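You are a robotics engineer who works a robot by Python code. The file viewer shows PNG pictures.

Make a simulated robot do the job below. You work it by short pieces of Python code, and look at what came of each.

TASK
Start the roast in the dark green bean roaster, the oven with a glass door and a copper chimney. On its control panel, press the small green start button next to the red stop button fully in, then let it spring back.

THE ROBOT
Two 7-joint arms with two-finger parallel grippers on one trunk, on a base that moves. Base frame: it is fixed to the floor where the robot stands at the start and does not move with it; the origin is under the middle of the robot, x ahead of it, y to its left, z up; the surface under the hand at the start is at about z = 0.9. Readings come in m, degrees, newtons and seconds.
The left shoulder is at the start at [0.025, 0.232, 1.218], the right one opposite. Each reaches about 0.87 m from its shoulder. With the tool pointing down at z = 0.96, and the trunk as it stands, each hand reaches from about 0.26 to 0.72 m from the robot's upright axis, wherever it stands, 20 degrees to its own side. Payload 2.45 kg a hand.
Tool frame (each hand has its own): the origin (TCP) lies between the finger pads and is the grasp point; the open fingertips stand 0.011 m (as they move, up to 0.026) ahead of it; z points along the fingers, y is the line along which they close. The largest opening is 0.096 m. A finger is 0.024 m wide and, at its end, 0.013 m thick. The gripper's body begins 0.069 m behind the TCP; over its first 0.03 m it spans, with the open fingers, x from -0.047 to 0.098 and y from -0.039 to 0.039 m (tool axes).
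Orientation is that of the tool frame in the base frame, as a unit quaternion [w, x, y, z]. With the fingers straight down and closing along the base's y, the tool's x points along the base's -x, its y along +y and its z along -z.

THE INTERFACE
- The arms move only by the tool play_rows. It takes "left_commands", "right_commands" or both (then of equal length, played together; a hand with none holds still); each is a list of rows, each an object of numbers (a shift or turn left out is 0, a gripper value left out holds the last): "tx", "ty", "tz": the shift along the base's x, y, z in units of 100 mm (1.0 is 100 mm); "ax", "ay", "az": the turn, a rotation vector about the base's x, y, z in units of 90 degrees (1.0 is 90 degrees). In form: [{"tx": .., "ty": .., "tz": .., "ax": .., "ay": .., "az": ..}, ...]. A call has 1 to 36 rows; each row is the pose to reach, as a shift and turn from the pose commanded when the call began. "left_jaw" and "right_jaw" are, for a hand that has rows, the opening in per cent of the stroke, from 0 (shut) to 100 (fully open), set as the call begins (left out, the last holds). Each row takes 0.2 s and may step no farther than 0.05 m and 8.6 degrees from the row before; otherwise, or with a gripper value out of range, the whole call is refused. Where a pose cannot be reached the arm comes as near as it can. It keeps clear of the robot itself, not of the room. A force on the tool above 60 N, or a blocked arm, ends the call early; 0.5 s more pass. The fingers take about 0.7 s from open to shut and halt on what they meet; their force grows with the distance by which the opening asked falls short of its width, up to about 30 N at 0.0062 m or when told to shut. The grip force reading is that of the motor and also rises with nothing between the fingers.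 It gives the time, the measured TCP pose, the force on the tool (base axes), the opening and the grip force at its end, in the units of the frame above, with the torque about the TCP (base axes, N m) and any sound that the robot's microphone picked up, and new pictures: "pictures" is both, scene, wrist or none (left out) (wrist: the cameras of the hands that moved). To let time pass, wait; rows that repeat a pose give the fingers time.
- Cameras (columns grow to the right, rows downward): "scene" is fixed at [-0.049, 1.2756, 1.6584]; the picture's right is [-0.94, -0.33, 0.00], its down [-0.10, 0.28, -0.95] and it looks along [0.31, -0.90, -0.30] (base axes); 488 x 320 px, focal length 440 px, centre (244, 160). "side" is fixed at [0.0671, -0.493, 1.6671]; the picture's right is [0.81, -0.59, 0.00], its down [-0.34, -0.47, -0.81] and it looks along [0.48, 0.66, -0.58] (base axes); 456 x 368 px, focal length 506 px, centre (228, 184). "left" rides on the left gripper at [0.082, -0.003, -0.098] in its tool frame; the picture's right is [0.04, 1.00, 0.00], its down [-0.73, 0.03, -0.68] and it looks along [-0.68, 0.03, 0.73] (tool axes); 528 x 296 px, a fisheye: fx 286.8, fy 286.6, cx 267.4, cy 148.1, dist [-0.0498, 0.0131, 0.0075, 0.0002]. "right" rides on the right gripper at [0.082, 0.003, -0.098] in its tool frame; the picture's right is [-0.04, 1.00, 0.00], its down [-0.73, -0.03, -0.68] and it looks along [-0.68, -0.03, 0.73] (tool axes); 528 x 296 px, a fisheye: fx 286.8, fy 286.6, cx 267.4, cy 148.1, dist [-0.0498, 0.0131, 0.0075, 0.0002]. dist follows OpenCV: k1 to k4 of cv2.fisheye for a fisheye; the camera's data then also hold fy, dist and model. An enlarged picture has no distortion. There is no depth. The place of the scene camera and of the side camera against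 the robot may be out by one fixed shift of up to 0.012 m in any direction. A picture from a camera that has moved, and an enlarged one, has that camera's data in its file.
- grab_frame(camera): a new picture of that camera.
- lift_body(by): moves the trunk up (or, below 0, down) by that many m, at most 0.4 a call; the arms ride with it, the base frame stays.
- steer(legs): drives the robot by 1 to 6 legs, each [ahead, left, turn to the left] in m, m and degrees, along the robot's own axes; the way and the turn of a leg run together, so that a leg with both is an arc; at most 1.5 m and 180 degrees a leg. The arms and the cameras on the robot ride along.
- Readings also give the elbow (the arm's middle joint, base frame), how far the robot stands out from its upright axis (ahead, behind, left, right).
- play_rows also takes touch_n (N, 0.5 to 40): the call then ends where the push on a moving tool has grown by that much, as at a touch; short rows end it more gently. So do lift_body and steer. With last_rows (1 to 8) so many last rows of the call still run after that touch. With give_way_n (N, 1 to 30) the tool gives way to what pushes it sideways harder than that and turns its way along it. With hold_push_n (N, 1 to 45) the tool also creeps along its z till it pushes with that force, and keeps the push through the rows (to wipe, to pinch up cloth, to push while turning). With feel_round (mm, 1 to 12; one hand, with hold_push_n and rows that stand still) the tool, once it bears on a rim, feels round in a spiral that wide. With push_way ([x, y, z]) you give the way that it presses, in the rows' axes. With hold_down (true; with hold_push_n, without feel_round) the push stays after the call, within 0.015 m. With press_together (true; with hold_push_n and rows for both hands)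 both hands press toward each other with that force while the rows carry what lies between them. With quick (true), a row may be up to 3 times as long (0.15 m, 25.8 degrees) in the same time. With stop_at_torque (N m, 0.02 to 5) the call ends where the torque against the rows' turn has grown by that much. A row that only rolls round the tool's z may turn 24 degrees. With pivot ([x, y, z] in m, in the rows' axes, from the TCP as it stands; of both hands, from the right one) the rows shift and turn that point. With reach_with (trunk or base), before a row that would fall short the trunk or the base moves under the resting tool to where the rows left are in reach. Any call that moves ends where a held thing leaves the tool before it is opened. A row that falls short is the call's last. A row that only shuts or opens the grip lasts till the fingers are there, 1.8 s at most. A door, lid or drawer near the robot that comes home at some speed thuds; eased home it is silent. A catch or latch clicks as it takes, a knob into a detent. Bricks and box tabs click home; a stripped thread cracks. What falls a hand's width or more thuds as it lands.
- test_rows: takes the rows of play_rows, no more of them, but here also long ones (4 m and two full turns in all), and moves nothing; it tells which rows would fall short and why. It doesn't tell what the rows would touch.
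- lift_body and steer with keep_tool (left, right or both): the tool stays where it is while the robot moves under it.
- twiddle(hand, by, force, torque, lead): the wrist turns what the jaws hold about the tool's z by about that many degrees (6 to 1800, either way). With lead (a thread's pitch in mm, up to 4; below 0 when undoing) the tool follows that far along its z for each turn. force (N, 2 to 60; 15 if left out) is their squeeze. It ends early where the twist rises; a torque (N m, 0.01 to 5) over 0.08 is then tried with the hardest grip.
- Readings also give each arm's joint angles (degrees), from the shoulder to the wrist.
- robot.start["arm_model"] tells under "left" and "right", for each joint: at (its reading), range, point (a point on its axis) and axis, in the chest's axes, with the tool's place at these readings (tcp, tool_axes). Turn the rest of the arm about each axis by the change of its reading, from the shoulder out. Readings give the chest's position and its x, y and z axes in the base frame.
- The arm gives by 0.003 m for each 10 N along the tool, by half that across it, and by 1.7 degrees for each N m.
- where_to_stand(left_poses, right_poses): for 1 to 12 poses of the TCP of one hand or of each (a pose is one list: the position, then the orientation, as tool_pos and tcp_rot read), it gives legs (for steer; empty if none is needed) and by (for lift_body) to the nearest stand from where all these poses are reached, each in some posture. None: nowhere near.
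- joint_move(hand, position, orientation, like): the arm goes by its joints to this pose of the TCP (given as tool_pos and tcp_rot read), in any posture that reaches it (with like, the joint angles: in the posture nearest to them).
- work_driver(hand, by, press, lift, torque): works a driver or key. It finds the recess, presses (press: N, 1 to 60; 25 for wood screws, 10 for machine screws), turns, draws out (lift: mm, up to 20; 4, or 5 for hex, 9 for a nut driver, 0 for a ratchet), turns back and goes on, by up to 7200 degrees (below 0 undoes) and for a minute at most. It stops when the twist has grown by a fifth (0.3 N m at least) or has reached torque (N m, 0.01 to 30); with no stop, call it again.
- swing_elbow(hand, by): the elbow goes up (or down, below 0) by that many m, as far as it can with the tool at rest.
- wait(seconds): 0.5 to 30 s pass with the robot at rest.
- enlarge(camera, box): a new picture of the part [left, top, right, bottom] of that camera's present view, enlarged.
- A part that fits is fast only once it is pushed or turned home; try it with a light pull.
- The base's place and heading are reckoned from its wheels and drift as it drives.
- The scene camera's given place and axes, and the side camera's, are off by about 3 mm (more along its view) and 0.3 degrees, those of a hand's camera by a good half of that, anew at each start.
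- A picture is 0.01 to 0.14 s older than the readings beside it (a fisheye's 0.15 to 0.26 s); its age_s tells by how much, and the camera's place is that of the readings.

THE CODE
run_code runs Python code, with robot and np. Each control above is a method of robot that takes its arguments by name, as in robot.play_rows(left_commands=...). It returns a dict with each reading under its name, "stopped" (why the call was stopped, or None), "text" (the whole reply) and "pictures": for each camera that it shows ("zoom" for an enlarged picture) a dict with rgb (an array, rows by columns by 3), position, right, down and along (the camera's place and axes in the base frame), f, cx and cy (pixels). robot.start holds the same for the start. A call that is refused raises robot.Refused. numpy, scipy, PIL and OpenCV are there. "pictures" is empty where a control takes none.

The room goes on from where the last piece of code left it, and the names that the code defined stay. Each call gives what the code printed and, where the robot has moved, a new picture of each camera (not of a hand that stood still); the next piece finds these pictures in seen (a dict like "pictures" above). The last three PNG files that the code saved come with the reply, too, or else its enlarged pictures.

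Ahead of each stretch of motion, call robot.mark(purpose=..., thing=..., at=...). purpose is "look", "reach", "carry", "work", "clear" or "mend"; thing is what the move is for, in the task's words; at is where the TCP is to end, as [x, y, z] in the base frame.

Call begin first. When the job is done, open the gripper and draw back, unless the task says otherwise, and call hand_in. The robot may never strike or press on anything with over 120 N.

Request:
begin()

```text
The code runs in /workdir/runs/start0.
time_s: 0.0
left_tool_pos: [0.4989, 0.149, 1.2897]
left_tcp_rot: [-0.001, 0.0, 1.0, 0.0]
left_force: [0.4, 0.1, 0.4]
left_wrist_torque: [0.0, -0.02, 0.01]
left_finger_gap: 0.0961
left_finger_force: 0.1
left_joint angles: [115.8, 28.1, -79.4, 77.8, -72.1, 115.2, -124.2]
left_elbow: [0.3103, 0.3686, 1.351]
right_tool_pos: [0.5218, -0.3483, 1.2885]
right_tcp_rot: [0.0, 0.001, 1.0, 0.0]
right_force: [-0.3, -0.1, 0.1]
right_wrist_torque: [-0.02, -0.02, 0.0]
right_finger_gap: 0.0957
right_finger_force: 0.0
right_joint angles: [122.8, 44.8, -92.9, 69.9, -75.0, 115.3, -152.1]
right_elbow: [0.2526, -0.4534, 1.3562]
trunk travel left (down, up): [-0.386, 0.181]
robot x, y, heading: [0.0007, 0.0008, 0.2]
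stands out: [0.574, 0.314, 0.441, 0.52]
chest position: [0.0106, -0.0017, 1.2167]
chest axes: [[0.9996, 0.0, -0.0282], [0.0, 1.0, 0.001], [0.0282, -0.001, 0.9996]]
at 0 s; pictures: scene, right, left, side
```

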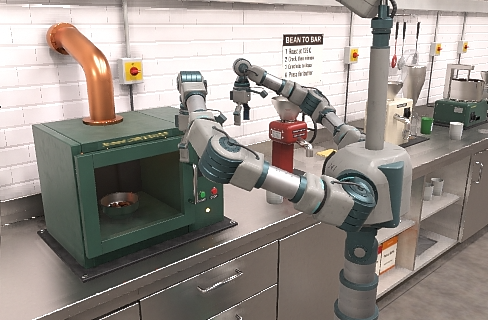

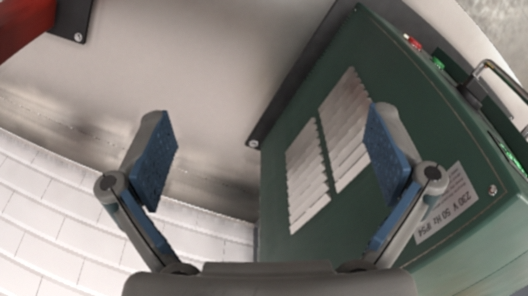

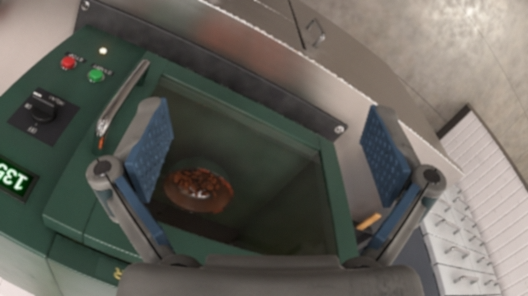

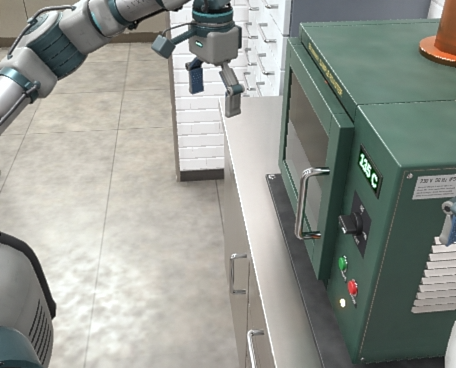

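```python
from PIL import Image
S=robot.start
print(S.keys())
for k,v in S['pictures'].items():
    print(k,{a:b for a,b in v.items() if a!='rgb'})
Z={}
Z['scene']=robot.enlarge(camera='scene',box=[180,170,240,225])['pictures']['zoom']
Z['side']=robot.enlarge(camera='side',box=[310,240,385,315])['pictures']['zoom']
Z['left']=robot.enlarge(camera='left',box=[45,30,135,100])['pictures']['zoom']
for k,v in Z.items():
    print(k,v['rgb'].shape,{a:b for a,b in v.items() if a!='rgb'})
```

```text
dict_keys(['stopped', 'text', 'time_s', 'left_tool_pos', 'left_tcp_rot', 'left_force', 'left_wrist_torque', 'left_finger_gap', 'left_finger_force', 'left_joint angles', 'left_elbow', 'right_tool_pos', 'right_tcp_rot', 'right_force', 'right_wrist_torque', 'right_finger_gap', 'right_finger_force', 'right_joint angles', 'right_elbow', 'trunk travel left (down, up)', 'robot x, y, heading', 'stands out', 'chest position', 'chest axes', 'pictures', 'arm_model'])
scene {'position': array([-0.049 ,  1.2756,  1.6584]), 'right': array([-0.9441, -0.3297,  0.    ]), 'down': array([-0.0991,  0.2838, -0.9537]), 'along': array([ 0.3144, -0.9004, -0.3006]), 'f': 439.6, 'cx': 244.0, 'cy': 160.0, 'age_s': 0.075}
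right {'position': array([ 0.4416, -0.3451,  1.3867]), 'right': array([4.190e-02, 9.992e-01, 8.000e-04]), 'down': array([ 0.7329, -0.0313,  0.6797]), 'along': array([ 0.6791, -0.0278, -0.7335]), 'f': 286.8, 'cx': 267.4, 'cy': 148.1, 'fy': 286.6, 'dist': array([-0.0498,  0.0131,  0.0075,  0.0002]), 'model': 'fisheye', 'age_s': 0.191}
left {'position': array([0.419 , 0.1454, 1.3881]), 'right': array([-0.0403,  0.9992,  0.0011]), 'down': array([0.7353, 0.0288, 0.6772]), 'along': array([ 0.6766,  0.028 , -0.7358]), 'f': 286.8, 'cx': 267.4, 'cy': 148.1, 'fy': 286.6, 'dist': array([-0.0498,  0.0131,  0.0075,  0.0002]), 'model': 'fisheye', 'age_s': 0.217}
side {'position': array([ 0.0671, -0.493 ,  1.6671]), 'right': array([ 0.8109, -0.5852,  0.    ]), 'down': array([-0.3397, -0.4708, -0.8142]), 'along': array([ 0.4765,  0.6603, -0.5806]), 'f': 505.5, 'cx': 228.0, 'cy': 184.0, 'age_s': 0.078}
scene (320, 488, 3) {'position': array([-0.049 ,  1.2756,  1.6584]), 'right': array([-0.9441, -0.3297,  0.    ]), 'down': array([-0.0991,  0.2838, -0.9537]), 'along': array([ 0.3144, -0.9004, -0.3006]), 'f': 2557.7, 'cx': 441.8, 'cy': -58.2, 'age_s': 0.075}
side (368, 456, 3) {'position': array([ 0.0671, -0.493 ,  1.6671]), 'right': array([ 0.8109, -0.5852,  0.    ]), 'down': array([-0.3397, -0.4708, -0.8142]), 'along': array([ 0.4765,  0.6603, -0.5806]), 'f': 2480.5, 'cx': -358.3, 'cy': -274.8, 'age_s': 0.078}
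left (528, 528, 3) {'position': array([0.419 , 0.1454, 1.3881]), 'right': array([-0.0403,  0.9992,  0.0011]), 'down': array([0.7353, 0.0288, 0.6772]), 'along': array([ 0.6766,  0.028 , -0.7358]), 'f': 864.5, 'cx': 968.3, 'cy': 601.1, 'age_s': 0.217}
at 0 s; pictures: 002_zoom.png, 003_zoom.png, 004_zoom.png
```

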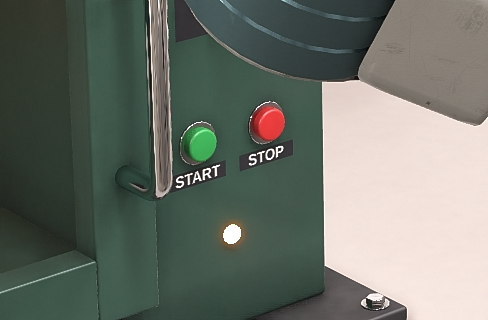

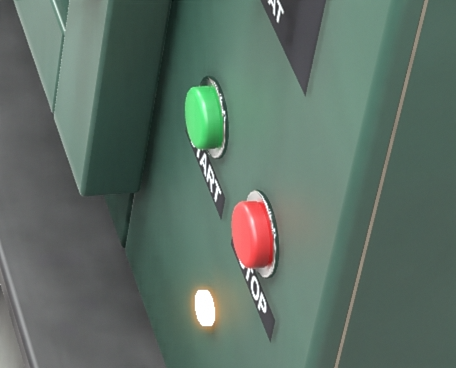

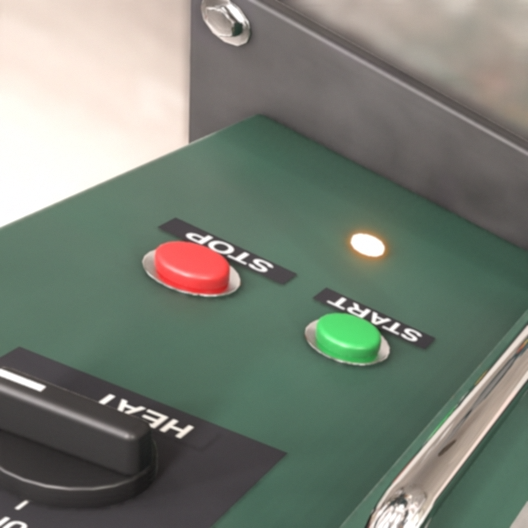

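```python
def ray(c,u,v):
    if c.get('model')=='fisheye':
        import cv2
        K=np.array([[c['f'],0,c['cx']],[0,c['fy'],c['cy']],[0,0,1]])
        x,y=cv2.fisheye.undistortPoints(np.array([[[u,v]]],float),K,np.array(c['dist']))[0,0]
    else:
        x=(u-c['cx'])/c['f'];y=(v-c['cy'])/c['f']
    d=np.array(c['right'])*x+np.array(c['down'])*y+np.array(c['along'])
    return np.array(c['position']),d/np.linalg.norm(d)
def tri(rs):
    A=np.zeros((3,3));b=np.zeros(3)
    for o,d in rs:
        M=np.eye(3)-np.outer(d,d);A+=M;b+=M@o
    p=np.linalg.solve(A,b)
    return p,[np.round((np.eye(3)-np.outer(d,d))@(p-o),4) for o,d in rs]
np.set_printoptions(precision=4,suppress=True)
pts={'green':{'scene':(202,145),'side':(198,118),'left':(349,331)},
'red':{'scene':(271,124),'side':(246,236),'left':(192,261)},
'lamp':{'scene':(232,234),'side':(205,308),'left':(367,245)}}
for n,d in pts.items():
    print(n,tri([ray(Z[k],*uv) for k,uv in d.items()]))
    for ks in (('scene','side'),('left','side'),('scene','left')):
        print('   ',ks,tri([ray(Z[k],*d[k]) for k in ks])[0])
Z2={}
Z2['scene']=robot.enlarge(camera='scene',box=[25,105,255,290])['pictures']['zoom']
Z2['side']=robot.enlarge(camera='side',box=[255,140,456,368])['pictures']['zoom']
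Z2['right']=robot.enlarge(camera='right',box=[390,15,510,115])['pictures']['zoom']
```

```text
green (array([ 0.5905, -0.0998,  1.0502]), [array([-0.0013, -0.0016,  0.0023]), array([-0.001 , -0.001 , -0.0015]), array([ 0.0023,  0.0026, -0.0008])])
    ('scene', 'side') [ 0.5923 -0.0976  1.0489]
    ('left', 'side') [ 0.5878 -0.1006  1.0543]
    ('scene', 'left') [ 0.5939 -0.1073  1.0437]
red (array([ 0.5633, -0.1476,  1.0503]), [array([-0.0013, -0.0016,  0.0024]), array([-0.0009, -0.0008, -0.0012]), array([ 0.0022,  0.0024, -0.0012])])
    ('scene', 'side') [ 0.5652 -0.1456  1.0487]
    ('left', 'side') [ 0.5609 -0.1484  1.0541]
    ('scene', 'left') [ 0.5665 -0.1562  1.0438]
lamp (array([ 0.5822, -0.1238,  0.98  ]), [array([-0.0013, -0.0017,  0.0023]), array([-0.0009, -0.0011, -0.0013]), array([ 0.0022,  0.0028, -0.001 ])])
    ('scene', 'side') [ 0.584  -0.1216  0.9785]
    ('left', 'side') [ 0.5794 -0.1246  0.9849]
    ('scene', 'left') [ 0.5852 -0.1313  0.9733]
at 0 s; pictures: 005_zoom.png, 006_zoom.png, 007_zoom.png
```

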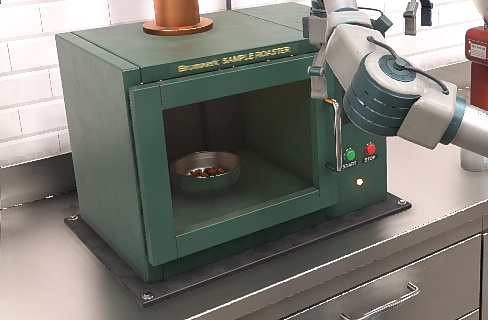

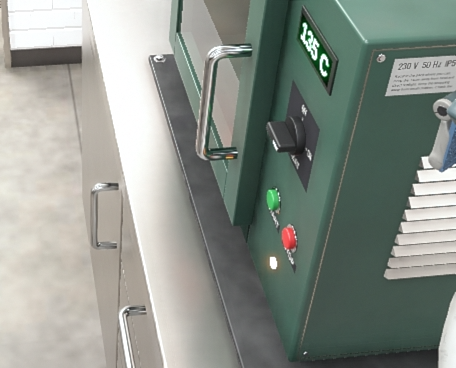

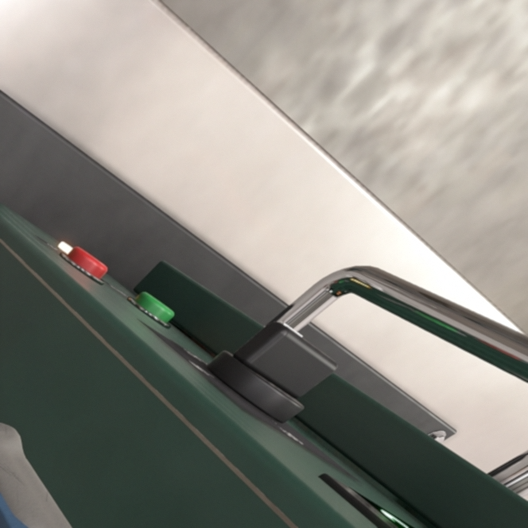

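```python
Z['right']=Z2['right']
pts['green']['right']=(157.5,301);pts['red']['right']=(90.5,256.5);pts['lamp']['right']=(66,246)
for n,d in pts.items():
    print(n,tri([ray(Z[k],*uv) for k,uv in d.items()]))
    print('   ',tri([ray(Z[k],*d[k]) for k in ('left','right')]))
P=S['pictures']
print('handle low corner',tri([ray(Z2['scene'],339,168),ray(Z2['side'],201,152),ray(Z2['right'],350,277),ray(P['left'],146,62)]))
print('handle up corner',tri([ray(Z2['scene'],335,103),ray(Z2['side'],214,53),ray(P['left'],101,127)]))
print('handle low root',tri([ray(Z['scene'],124,178),ray(Z2['side'],238,154)]))
print('knob',tri([ray(Z2['side'],271,136),ray(Z2['right'],308,343),ray(P['left'],43,98)]))
print('plate bolt far',tri([ray(Z2['scene'],147,296),ray(Z2['side'],160,58),ray(P['left'],340,129)]))
print('plate bolt near',tri([ray(Z['scene'],375,299),ray(Z['left'],226,20)]))
print('door corner',tri([ray(Z['side'],82,194),ray(Z['right'],161,262)]))
print(S['arm_model'])
```

```text
green (array([ 0.5912, -0.1006,  1.0495]), [array([-0.0011, -0.0014,  0.002 ]), array([-0.0006, -0.002 , -0.0018]), array([ 0.0025,  0.0025, -0.0005]), array([-0.0008,  0.001 ,  0.0003])])
    (array([ 0.5899, -0.103 ,  1.0505]), [array([0.0012, 0.    , 0.0006]), array([-0.0012, -0.    , -0.0006])])
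red (array([ 0.564 , -0.1485,  1.0496]), [array([-0.001 , -0.0014,  0.0022]), array([-0.0004, -0.0019, -0.0014]), array([ 0.0026,  0.0023, -0.001 ]), array([-0.0011,  0.001 ,  0.0002])])
    (array([ 0.5629, -0.1508,  1.0511]), [array([0.0014, 0.0001, 0.0006]), array([-0.0014, -0.0001, -0.0006])])
lamp (array([ 0.583 , -0.1251,  0.9789]), [array([-0.0011, -0.0015,  0.002 ]), array([-0.0005, -0.0027, -0.0018]), array([ 0.0024,  0.0025, -0.0007]), array([-0.0008,  0.0016,  0.0006])])
    (array([ 0.5819, -0.1278,  0.9798]), [array([0.0012, 0.    , 0.0004]), array([-0.0012, -0.    , -0.0004])])
handle low corner (array([ 0.5758, -0.008 ,  1.0589]), [array([-0.0005, -0.0008,  0.0012]), array([ 0.0002, -0.0029, -0.0022]), array([-0.0029,  0.0017,  0.0005]), array([0.0033, 0.0021, 0.0005])])
handle up corner (array([ 0.577 , -0.0083,  1.1957]), [array([-0.0028, -0.0016,  0.0005]), array([ 0.0002, -0.0008, -0.0007]), array([0.0026, 0.0024, 0.0001])])
handle low root (array([ 0.6125, -0.0262,  1.0523]), [array([0.0013, 0.0001, 0.0012]), array([-0.0013, -0.0001, -0.0012])])
knob (array([ 0.5587, -0.1132,  1.1633]), [array([ 0.0005, -0.0027, -0.0016]), array([-0.0027,  0.0022,  0.0008]), array([0.0022, 0.0005, 0.0008])])
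plate bolt far (array([0.7989, 0.3223, 0.9126]), [array([-0.0015, -0.0009, -0.0005]), array([-0.0015, -0.001 , -0.0025]), array([0.003 , 0.0019, 0.003 ])])
plate bolt near (array([ 0.5082, -0.1923,  0.9121]), [array([-0.0026, -0.0012,  0.0004]), array([ 0.0026,  0.0012, -0.0004])])
door corner (array([ 0.607 , -0.0404,  0.9529]), [array([-0.0002, -0.0013, -0.001 ]), array([0.0002, 0.0013, 0.001 ])])
{'left': {'at': [115.75, 28.1, -79.39, 77.76, -72.1, 115.23, -124.22], 'range': [[-66.0, 170.0], [-23.0, 147.0], [-147.0, 147.0], [2.0, 144.0], [-164.0, 164.0], [-115.0, 115.0], [-172.0, 172.0]], 'point': [[0.0147, 0.1627, 0.001], [0.0147, 0.2337, 0.0009], [0.0964, 0.2822, 0.0407], [0.297, 0.3691, 0.1447], [0.3687, 0.313, 0.1987], [0.4755, 0.152, 0.2941], [0.4772, 0.152, 0.2391]], 'axis': [[0.0, -1.0, 0.001], [-0.4383, 0.0009, 0.8988], [-0.7929, -0.4714, -0.3862], [0.5088, -0.1633, -0.8453], [-0.4958, 0.747, -0.4428], [0.8261, 0.563, 0.0248], [-0.031, 0.0014, 0.9995]], 'slides': [False, False, False, False, False, False, False], 'tcp': [0.4819, 0.1518, 0.0876], 'tool_axes': [[-0.9995, -0.0007, -0.031], [-0.0007, 1.0, -0.0014], [0.031, -0.0014, -0.9995]]}, 'right': {'at': [122.78, 44.83, -92.93, 69.9, -74.97, 115.32, -152.07], 'range': [[-66.0, 170.0], [-23.0, 147.0], [-147.0, 147.0], [2.0, 144.0], [-164.0, 164.0], [-115.0, 115.0], [-172.0, 172.0]], 'point': [[0.0147, -0.1601, 0.0013], [0.0147, -0.2311, 0.0014], [0.0759, -0.3037, 0.0413], [0.2376, -0.4514, 0.1447], [0.3277, -0.436, 0.198], [0.4968, -0.3449, 0.2955], [0.4985, -0.3449, 0.2406]], 'axis': [[0.0, -1.0, 0.001], [0.545, -0.0009, -0.8384], [0.5946, -0.7047, 0.3872], [-0.5141, 0.0371, 0.8569], [0.7849, 0.4232, 0.4526], [-0.4674, 0.8839, -0.016], [0.0321, -0.0011, -0.9995]], 'slides': [False, False, False, False, False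, False, False], 'tcp': [0.5034, -0.3451, 0.089], 'tool_axes': [[-0.9995, 0.0009, -0.0321], [0.001, 1.0, -0.0011], [0.0321, -0.0011, -0.9995]]}}
at 0 s; pictures: none, as the robot has not moved
```

```python
from scipy.spatial.transform import Rotation as R
a=np.radians(29.5); n=np.array([np.cos(a),-np.sin(a),0]); t=np.array([np.sin(a),np.cos(a),0]); up=np.array([0,0,1.])
G=np.array([0.590,-0.1025,1.0503])
def Rq(q): return R.from_quat([q[1],q[2],q[3],q[0]])
def toolR(pitch):
    p=np.radians(pitch); z=n*np.cos(p)-up*np.sin(p); y=t; x=np.cross(y,z)
    return R.from_matrix(np.c_[x,y,z])
p0=np.array(S['left_tool_pos']);R0=Rq(S['left_tcp_rot'])
def row(dp,rv): 
    rv=np.degrees(rv)/90
    return dict(tx=dp[0]*10,ty=dp[1]*10,tz=dp[2]*10,ax=rv[0],ay=rv[1],az=rv[2])
def path(p0,R0,p1,R1,N):
    rv=(R1*R0.inv()).as_rotvec()
    s=np.linspace(0,1,N+1)[1:]; s=3*s**2-2*s**3
    return [row((p1-p0)*k,rv*k) for k in s]
for pitch in (0,10,20,30):
    R1=toolR(pitch); z=R1.as_matrix()[:,2]
    p1=G-n*0.06-z*0.026
    rows=path(p0,R0,p1,R1,18)
    rv=(R1*R0.inv()).as_rotvec()
    rows+= [row(p1+n*d-p0,rv) for d in (0.02,0.04,0.06,0.075)]
    print(pitch,p1,np.degrees(np.linalg.norm(rv)),robot.test_rows(left_commands=rows)['text'])
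robot.enlarge(camera='side',box=[145,0,265,125])
robot.enlarge(camera='scene',box=[215,55,290,130])
robot.enlarge(camera='right',box=[425,50,453,78]);
```

```text
0 [ 0.5151 -0.0602  1.0503] 93.8240375079872 left hand would fall short: row 13, 14, 15, 16, 17, 18, 19, 20, 21, 22 (row 13: joint 5 at its end (1 is at the shoulder); short by 0.014 m and 4.0 degrees; another posture of the arm reaches the last pose; with reach_with the robot looks for a place from which the rows are in reach)
10 [ 0.5155 -0.0603  1.0548] 84.50680590071573 left hand would fall short: row 14, 15, 16, 17, 18, 19, 20, 21, 22 (row 14: joint 5 at its end (1 is at the shoulder); short by 0.008 m and 2.0 degrees; another posture of the arm reaches the last pose; with reach_with the robot looks for a place from which the rows are in reach)
20 [ 0.5165 -0.0609  1.0592] 75.32894205939506 left hand would fall short: row 16, 17, 18, 19, 20, 21, 22 (row 16: joint 5 at its end (1 is at the shoulder); short by 0.007 m and 2.0 degrees; another posture of the arm reaches the last pose; with reach_with the robot looks for a place from which the rows are in reach)
30 [ 0.5182 -0.0619  1.0633] 66.35015602870244 every row is in reach
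at 0 s; pictures: scene, side, 012_zoom.png, 013_zoom.png, 014_zoom.png
```

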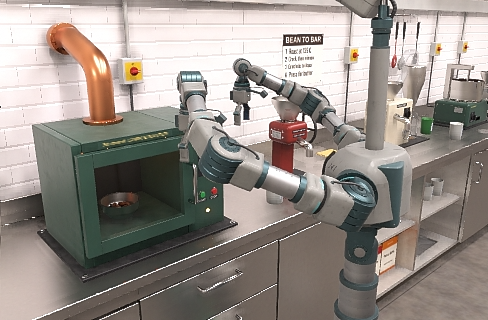

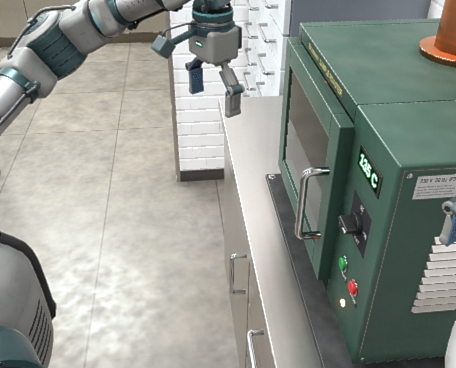

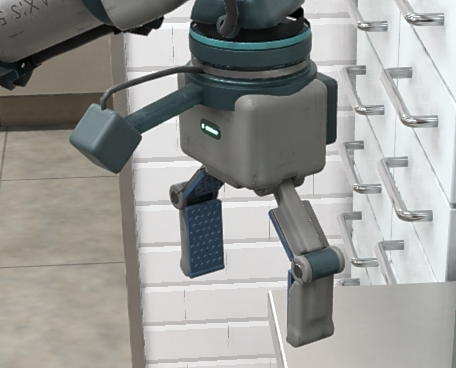

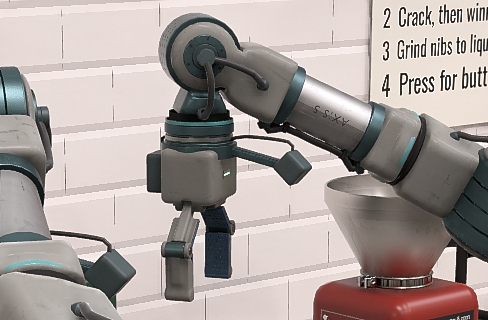

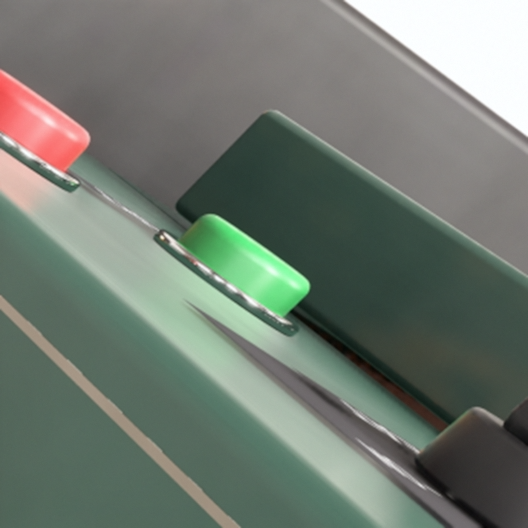

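```python
R1=toolR(31); M=R1.as_matrix()
edge=M@np.array([-0.011,0,0.0255])
pc=G-edge
p1=pc-n*0.05
ctrl=p1-n*0.08+up*0.03
rv=(R1*R0.inv()).as_rotvec()
N=16
s=np.linspace(0,1,N+1)[1:]; s=3*s**2-2*s**3
rows=[row((1-k)**2*p0+2*k*(1-k)*ctrl+k*k*p1-p0,rv*k) for k in s]
tt=robot.test_rows(left_commands=rows+[row(p1+n*d-p0,rv) for d in (0.02,0.04,0.06,0.07)])['text']
print(pc,p1,tt)
if 'every row is in reach' in tt:
    robot.mark(purpose='reach',thing='green start button',at=p1.tolist())
    r=robot.play_rows(left_commands=rows,left_jaw=0)
    print(r['text'])
    Z3={}
    Z3['side']=robot.enlarge(camera='side',box=[270,210,380,310])['pictures']['zoom']
    Z3['left']=robot.enlarge(camera='left',box=[200,100,330,230])['pictures']['zoom']
    Z3['right']=robot.enlarge(camera='right',box=[400,0,500,90])['pictures']['zoom']
```

```text
[ 0.566  -0.0889  1.054 ] [ 0.5225 -0.0643  1.054 ] every row is in reach
time_s: 4.3
left_tool_pos: [0.5222, -0.0646, 1.0546]
left_tcp_rot: [0.475, 0.221, 0.842, -0.127]
left_force: [-0.6, -0.5, -0.3]
left_wrist_torque: [0.02, -0.01, 0.0]
left_finger_gap: 0.0001
left_finger_force: 22.5
left_joint angles: [94.9, 22.5, -103.2, 116.6, -153.7, 61.8, -92.2]
left_elbow: [0.3536, 0.3366, 1.2299]
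right_tool_pos: [0.5218, -0.3481, 1.2887]
right_tcp_rot: [-0.001, 0.001, 1.0, 0.0]
right_force: [-0.9, 0.4, 0.0]
right_wrist_torque: [-0.02, 0.0, -0.02]
right_finger_gap: 0.0957
right_finger_force: 0.1
right_joint angles: [122.9, 44.6, -92.9, 69.7, -74.9, 115.5, -152.0]
right_elbow: [0.2525, -0.4533, 1.3546]
left joints allow a turn about the tool's z of: [140.0, -310.0]
trunk travel left (down, up): [-0.386, 0.181]
robot x, y, heading: [0.0007, 0.0008, 0.2]
stands out: [0.574, 0.314, 0.399, 0.52]
chest position: [0.0107, -0.0018, 1.2167]
chest axes: [[0.9996, 0.0, -0.0283], [0.0, 1.0, 0.0017], [0.0283, -0.0017, 0.9996]]
at 4 s; pictures: scene, left, side, 018_zoom.png, 019_zoom.png, 020_zoom.png
```

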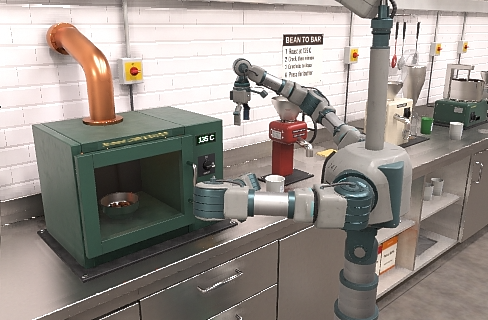

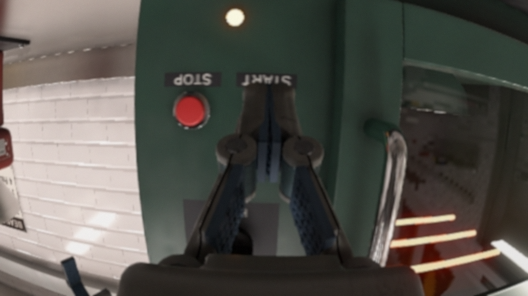

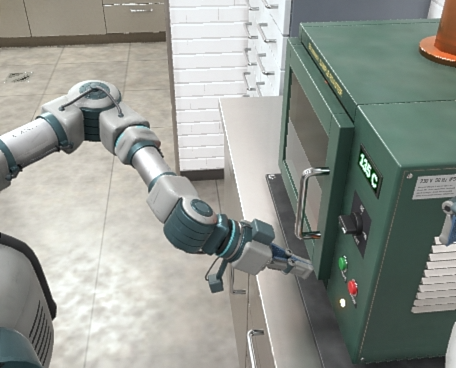

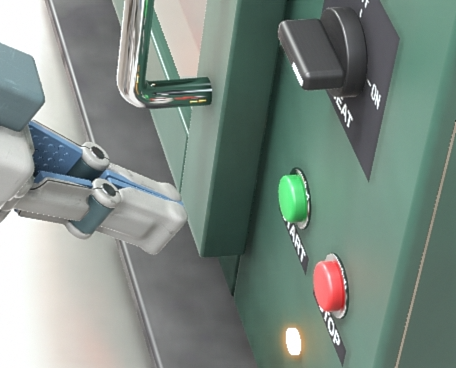

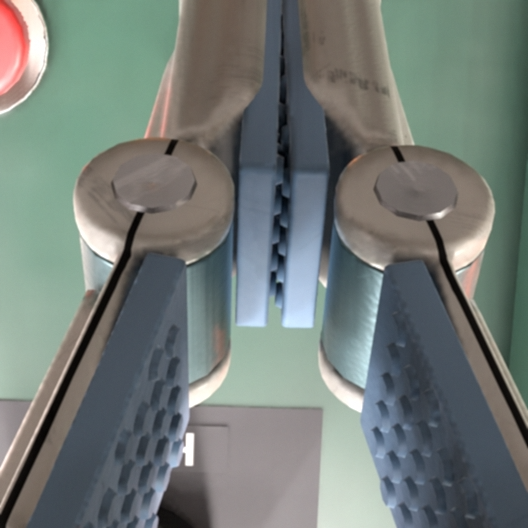

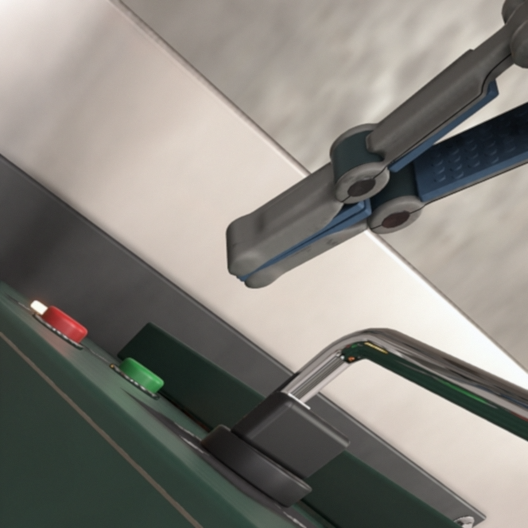

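```python
def proj(c,p):
    d=np.array(p)-c['position']; x,y,z=d@c['right'],d@c['down'],d@c['along']
    if c.get('model')=='fisheye':
        rr=np.hypot(x,y);th=np.arctan2(rr,z);k=c['dist'];td=th*(1+k[0]*th**2+k[1]*th**4+k[2]*th**6+k[3]*th**8)
        return np.array([c['cx']+c['f']*td*x/rr,c['cy']+c['fy']*td*y/rr])
    return np.array([c['cx']+c['f']*x/z,c['cy']+c['f']*y/z])
tip,_=tri([ray(Z3['side'],182,203),ray(Z3['right'],243,281)])
g,_=tri([ray(Z3['side'],286,199),ray(Z3['right'],147,371)])
print(tip,g,'rel n,t,up',(g-tip)@n,(g-tip)@t,(g-tip)[2],'model tip',np.array(r['left_tool_pos'])+edge)
Rd=G-t*0.055
print('red predicted',proj(seen['left'],Rd),'green',proj(seen['left'],G))
red,res=tri([ray(seen['left'],190,111)]+[ray(Z[k],*pts['red'][k]) for k in ('left','right')])
print(red,res,red+0.055*t)
robot.enlarge(camera='scene',box=[90,120,230,260])
Zl=robot.enlarge(camera='left',box=[150,0,320,140])['pictures']['zoom']
print(proj(Zl,Rd),proj(Zl,G))
```

```text
[ 0.5545 -0.0682  1.0438] [ 0.5961 -0.0947  1.0443] rel n,t,up 0.04926983277452832 -0.002606659482660631 0.0004523805788867463 model tip [ 0.5462 -0.0782  1.0509]
red predicted [192.3184 109.1962] green [267.6673 111.0944]
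[ 0.5625 -0.1512  1.0515] [array([ 0.0006,  0.0006, -0.0001]), array([ 0.0011, -0.0004,  0.0008]), array([-0.0016, -0.0002, -0.0007])] [ 0.5896 -0.1033  1.0515]
[167.6733 403.3645] [372.1054 411.2643]
at 4 s; pictures: 022_zoom.png, 023_zoom.png
```

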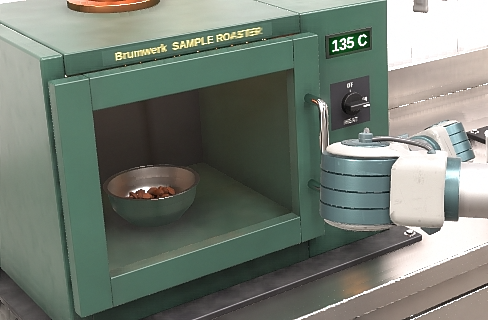

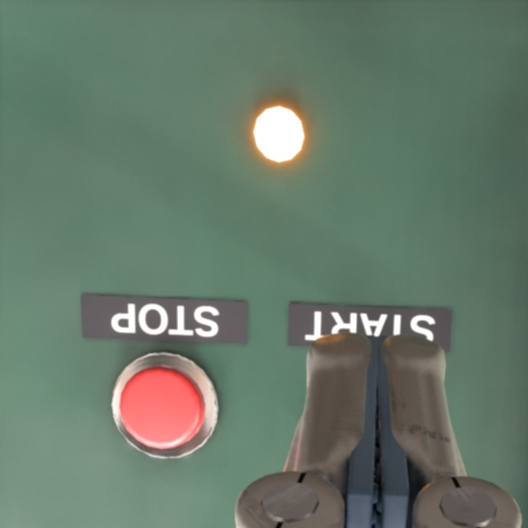

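```python
ds=list(np.arange(1,10)*0.005)+[0.048]+list(0.048+np.arange(1,14)*0.0015)
rows=[row(n*d-t*0.001*min(1,d/0.04),np.zeros(3)) for d in ds]
robot.mark(purpose='work',thing='green start button',at=(pc+n*0.007-t*0.001).tolist())
r2=robot.play_rows(left_commands=rows,touch_n=13)
print(r2['text'])
print('advance',(np.array(r2['left_tool_pos'])-np.array(r['left_tool_pos']))@n,'force',np.array(r2['left_force'])@n)
Z4={}
Z4['side']=robot.enlarge(camera='side',box=[310,240,385,315])['pictures']['zoom']
Z4['right']=robot.enlarge(camera='right',box=[425,50,453,78])['pictures']['zoom']
```

```text
time_s: 8.5
left_tool_pos: [0.5667, -0.0889, 1.0548]
left_tcp_rot: [0.475, 0.22, 0.843, -0.125]
left_force: [-3.4, 4.3, 0.3]
left_wrist_torque: [-0.01, 0.01, 0.1]
left_finger_gap: 0.0001
left_finger_force: 24.1
left_joint angles: [94.9, 17.3, -102.8, 104.6, -150.3, 56.1, -96.2]
left_elbow: [0.3595, 0.3052, 1.2321]
right_tool_pos: [0.5211, -0.3482, 1.2892]
right_tcp_rot: [-0.001, 0.001, 1.0, 0.0]
right_force: [-0.3, 0.3, 0.4]
right_wrist_torque: [0.01, -0.02, -0.01]
right_finger_gap: 0.0957
right_finger_force: 0.2
right_joint angles: [122.8, 44.7, -92.9, 69.6, -74.9, 115.4, -152.2]
right_elbow: [0.2525, -0.4533, 1.3546]
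left joints allow a turn about the tool's z of: [140.0, -310.0]
trunk travel left (down, up): [-0.385, 0.182]
robot x, y, heading: [0.0008, 0.0006, 0.2]
stands out: [0.596, 0.314, 0.367, 0.519]
chest position: [0.0099, -0.0005, 1.2168]
chest axes: [[0.9996, -0.0001, -0.0274], [0.0001, 1.0, 0.0004], [0.0274, -0.0004, 0.9996]]
heard: click
stopped in row 18 (left hand): the force on the tool changed by as much as was asked; the commanded pose now lies on the row's line, as far along as the tool got
advance 0.05069672097983978 force -5.076630674640568
at 9 s; pictures: scene, left, side, 025_zoom.png, 026_zoom.png
```

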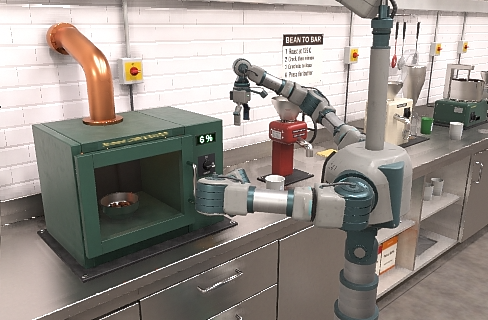

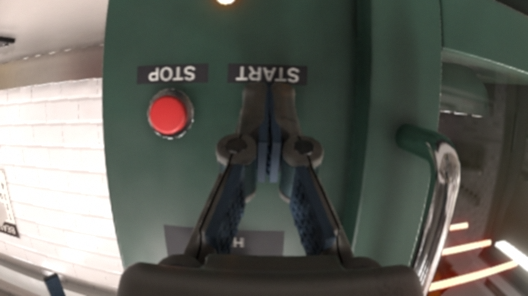

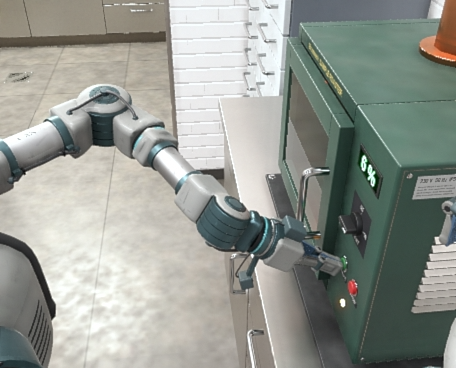

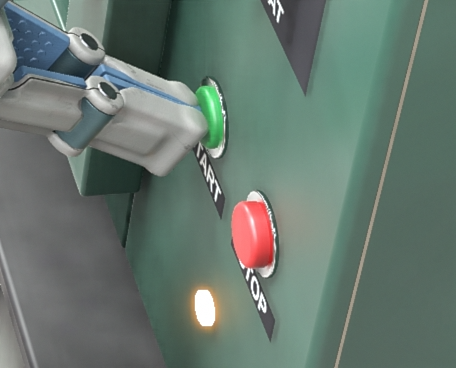

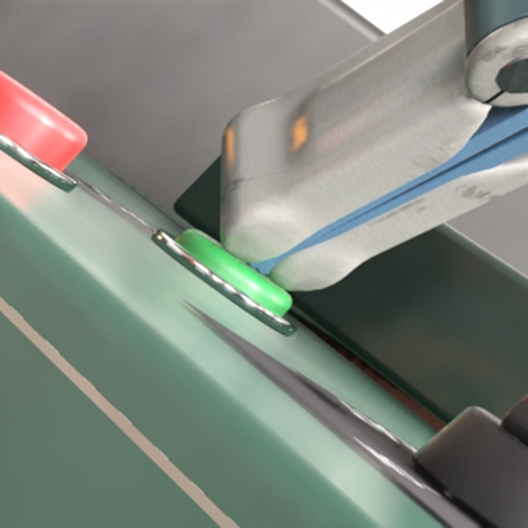

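```python
pn=np.array(r2['left_tool_pos'])
robot.mark(purpose='clear',thing='green start button',at=(pn-n*0.14+up*0.02).tolist())
r3=robot.play_rows(left_commands=[row(-n*d,np.zeros(3)) for d in (0.008,0.026,0.05,0.075)])
print(r3['text'])
r4=robot.play_rows(left_commands=[row((-n*0.065+up*0.02)*k,np.zeros(3)) for k in (0.3,0.6,0.82,0.95,1)],left_jaw=100)
print(r4['text'])
robot.enlarge(camera='side',box=[290,135,410,320])
robot.enlarge(camera='right',box=[425,50,453,78])
robot.enlarge(camera='scene',box=[90,120,230,260]);
```

```text
time_s: 9.8
left_tool_pos: [0.5033, -0.052, 1.0568]
left_tcp_rot: [0.476, 0.222, 0.841, -0.126]
left_force: [1.1, 0.6, -0.3]
left_wrist_torque: [0.02, -0.01, 0.06]
left_finger_gap: 0.0001
left_finger_force: 22.3
left_joint angles: [94.8, 24.6, -103.0, 121.0, -154.4, 64.4, -91.7]
left_elbow: [0.3509, 0.3453, 1.2313]
right_tool_pos: [0.5214, -0.3481, 1.2891]
right_tcp_rot: [-0.001, 0.0, 1.0, 0.0]
right_force: [-0.4, 0.6, 0.2]
right_wrist_torque: [0.03, 0.0, 0.03]
right_finger_gap: 0.0957
right_finger_force: 0.0
right_joint angles: [122.8, 44.7, -92.9, 69.7, -74.9, 115.4, -152.0]
right_elbow: [0.2525, -0.4533, 1.3546]
left joints allow a turn about the tool's z of: [130.0, -310.0]
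trunk travel left (down, up): [-0.385, 0.182]
robot x, y, heading: [0.0007, 0.0009, 0.2]
stands out: [0.574, 0.314, 0.413, 0.52]
chest position: [0.0103, -0.0019, 1.2164]
chest axes: [[0.9996, -0.0001, -0.0281], [0.0001, 1.0, 0.0013], [0.0281, -0.0014, 0.9996]]
time_s: 11.2
left_tool_pos: [0.4475, -0.0217, 1.0743]
left_tcp_rot: [0.475, 0.221, 0.842, -0.128]
left_force: [0.4, -0.8, 0.6]
left_wrist_torque: [-0.01, -0.01, 0.01]
left_finger_gap: 0.096
left_finger_force: 0.0
left_joint angles: [96.5, 30.0, -102.1, 134.6, -154.3, 71.9, -88.9]
left_elbow: [0.3366, 0.3774, 1.2364]
right_tool_pos: [0.521, -0.3478, 1.2879]
right_tcp_rot: [-0.001, 0.001, 1.0, 0.0]
right_force: [0.9, -0.2, -0.1]
right_wrist_torque: [0.02, 0.04, 0.02]
right_finger_gap: 0.0957
right_finger_force: 0.1
right_joint angles: [122.8, 44.7, -92.9, 69.6, -74.9, 115.4, -152.1]
right_elbow: [0.2525, -0.4533, 1.3546]
left joints allow a turn about the tool's z of: [130.0, -310.0]
trunk travel left (down, up): [-0.385, 0.182]
robot x, y, heading: [0.0007, 0.0008, 0.2]
stands out: [0.574, 0.314, 0.444, 0.52]
chest position: [0.0103, -0.0019, 1.2164]
chest axes: [[0.9996, 0.0001, -0.0281], [0.0, 1.0, 0.0013], [0.0281, -0.0013, 0.9996]]
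at 11 s; pictures: scene, left, side, 030_zoom.png, 031_zoom.png, 032_zoom.png
```

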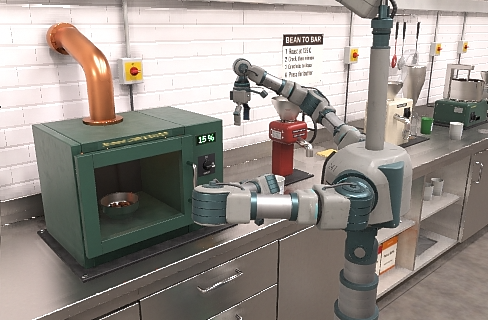

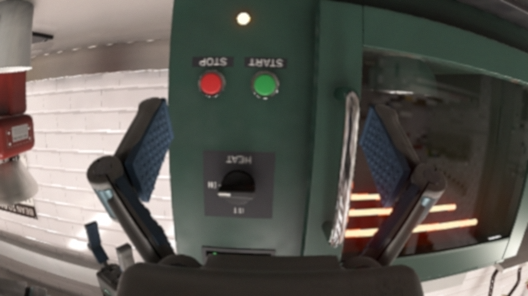

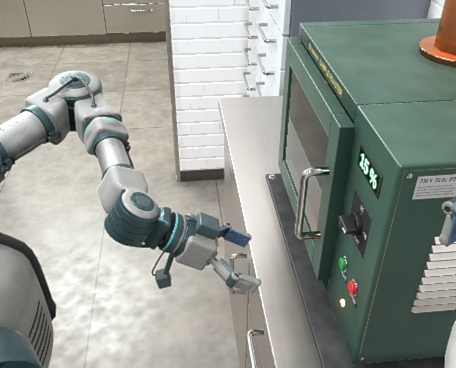

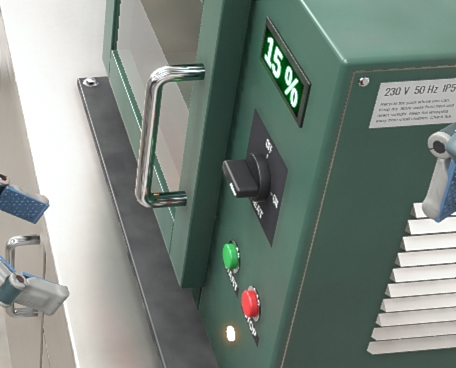

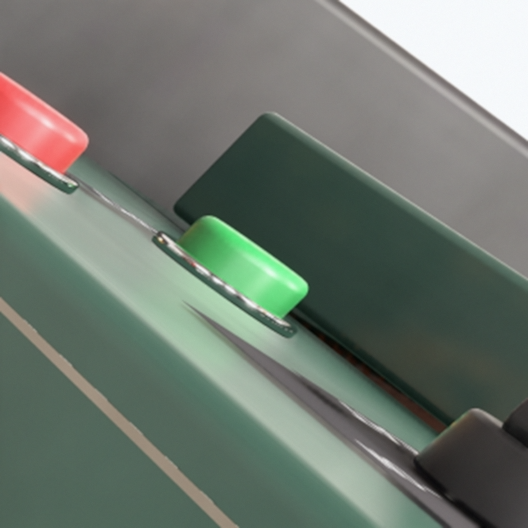

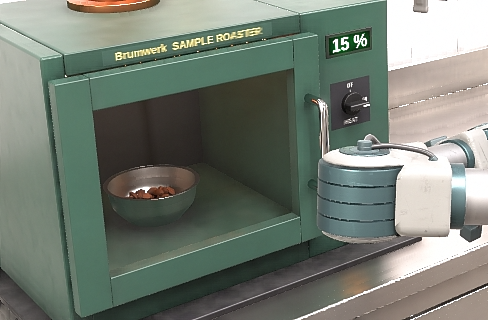

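Request:
hand_in()

```text
Handed in.
```

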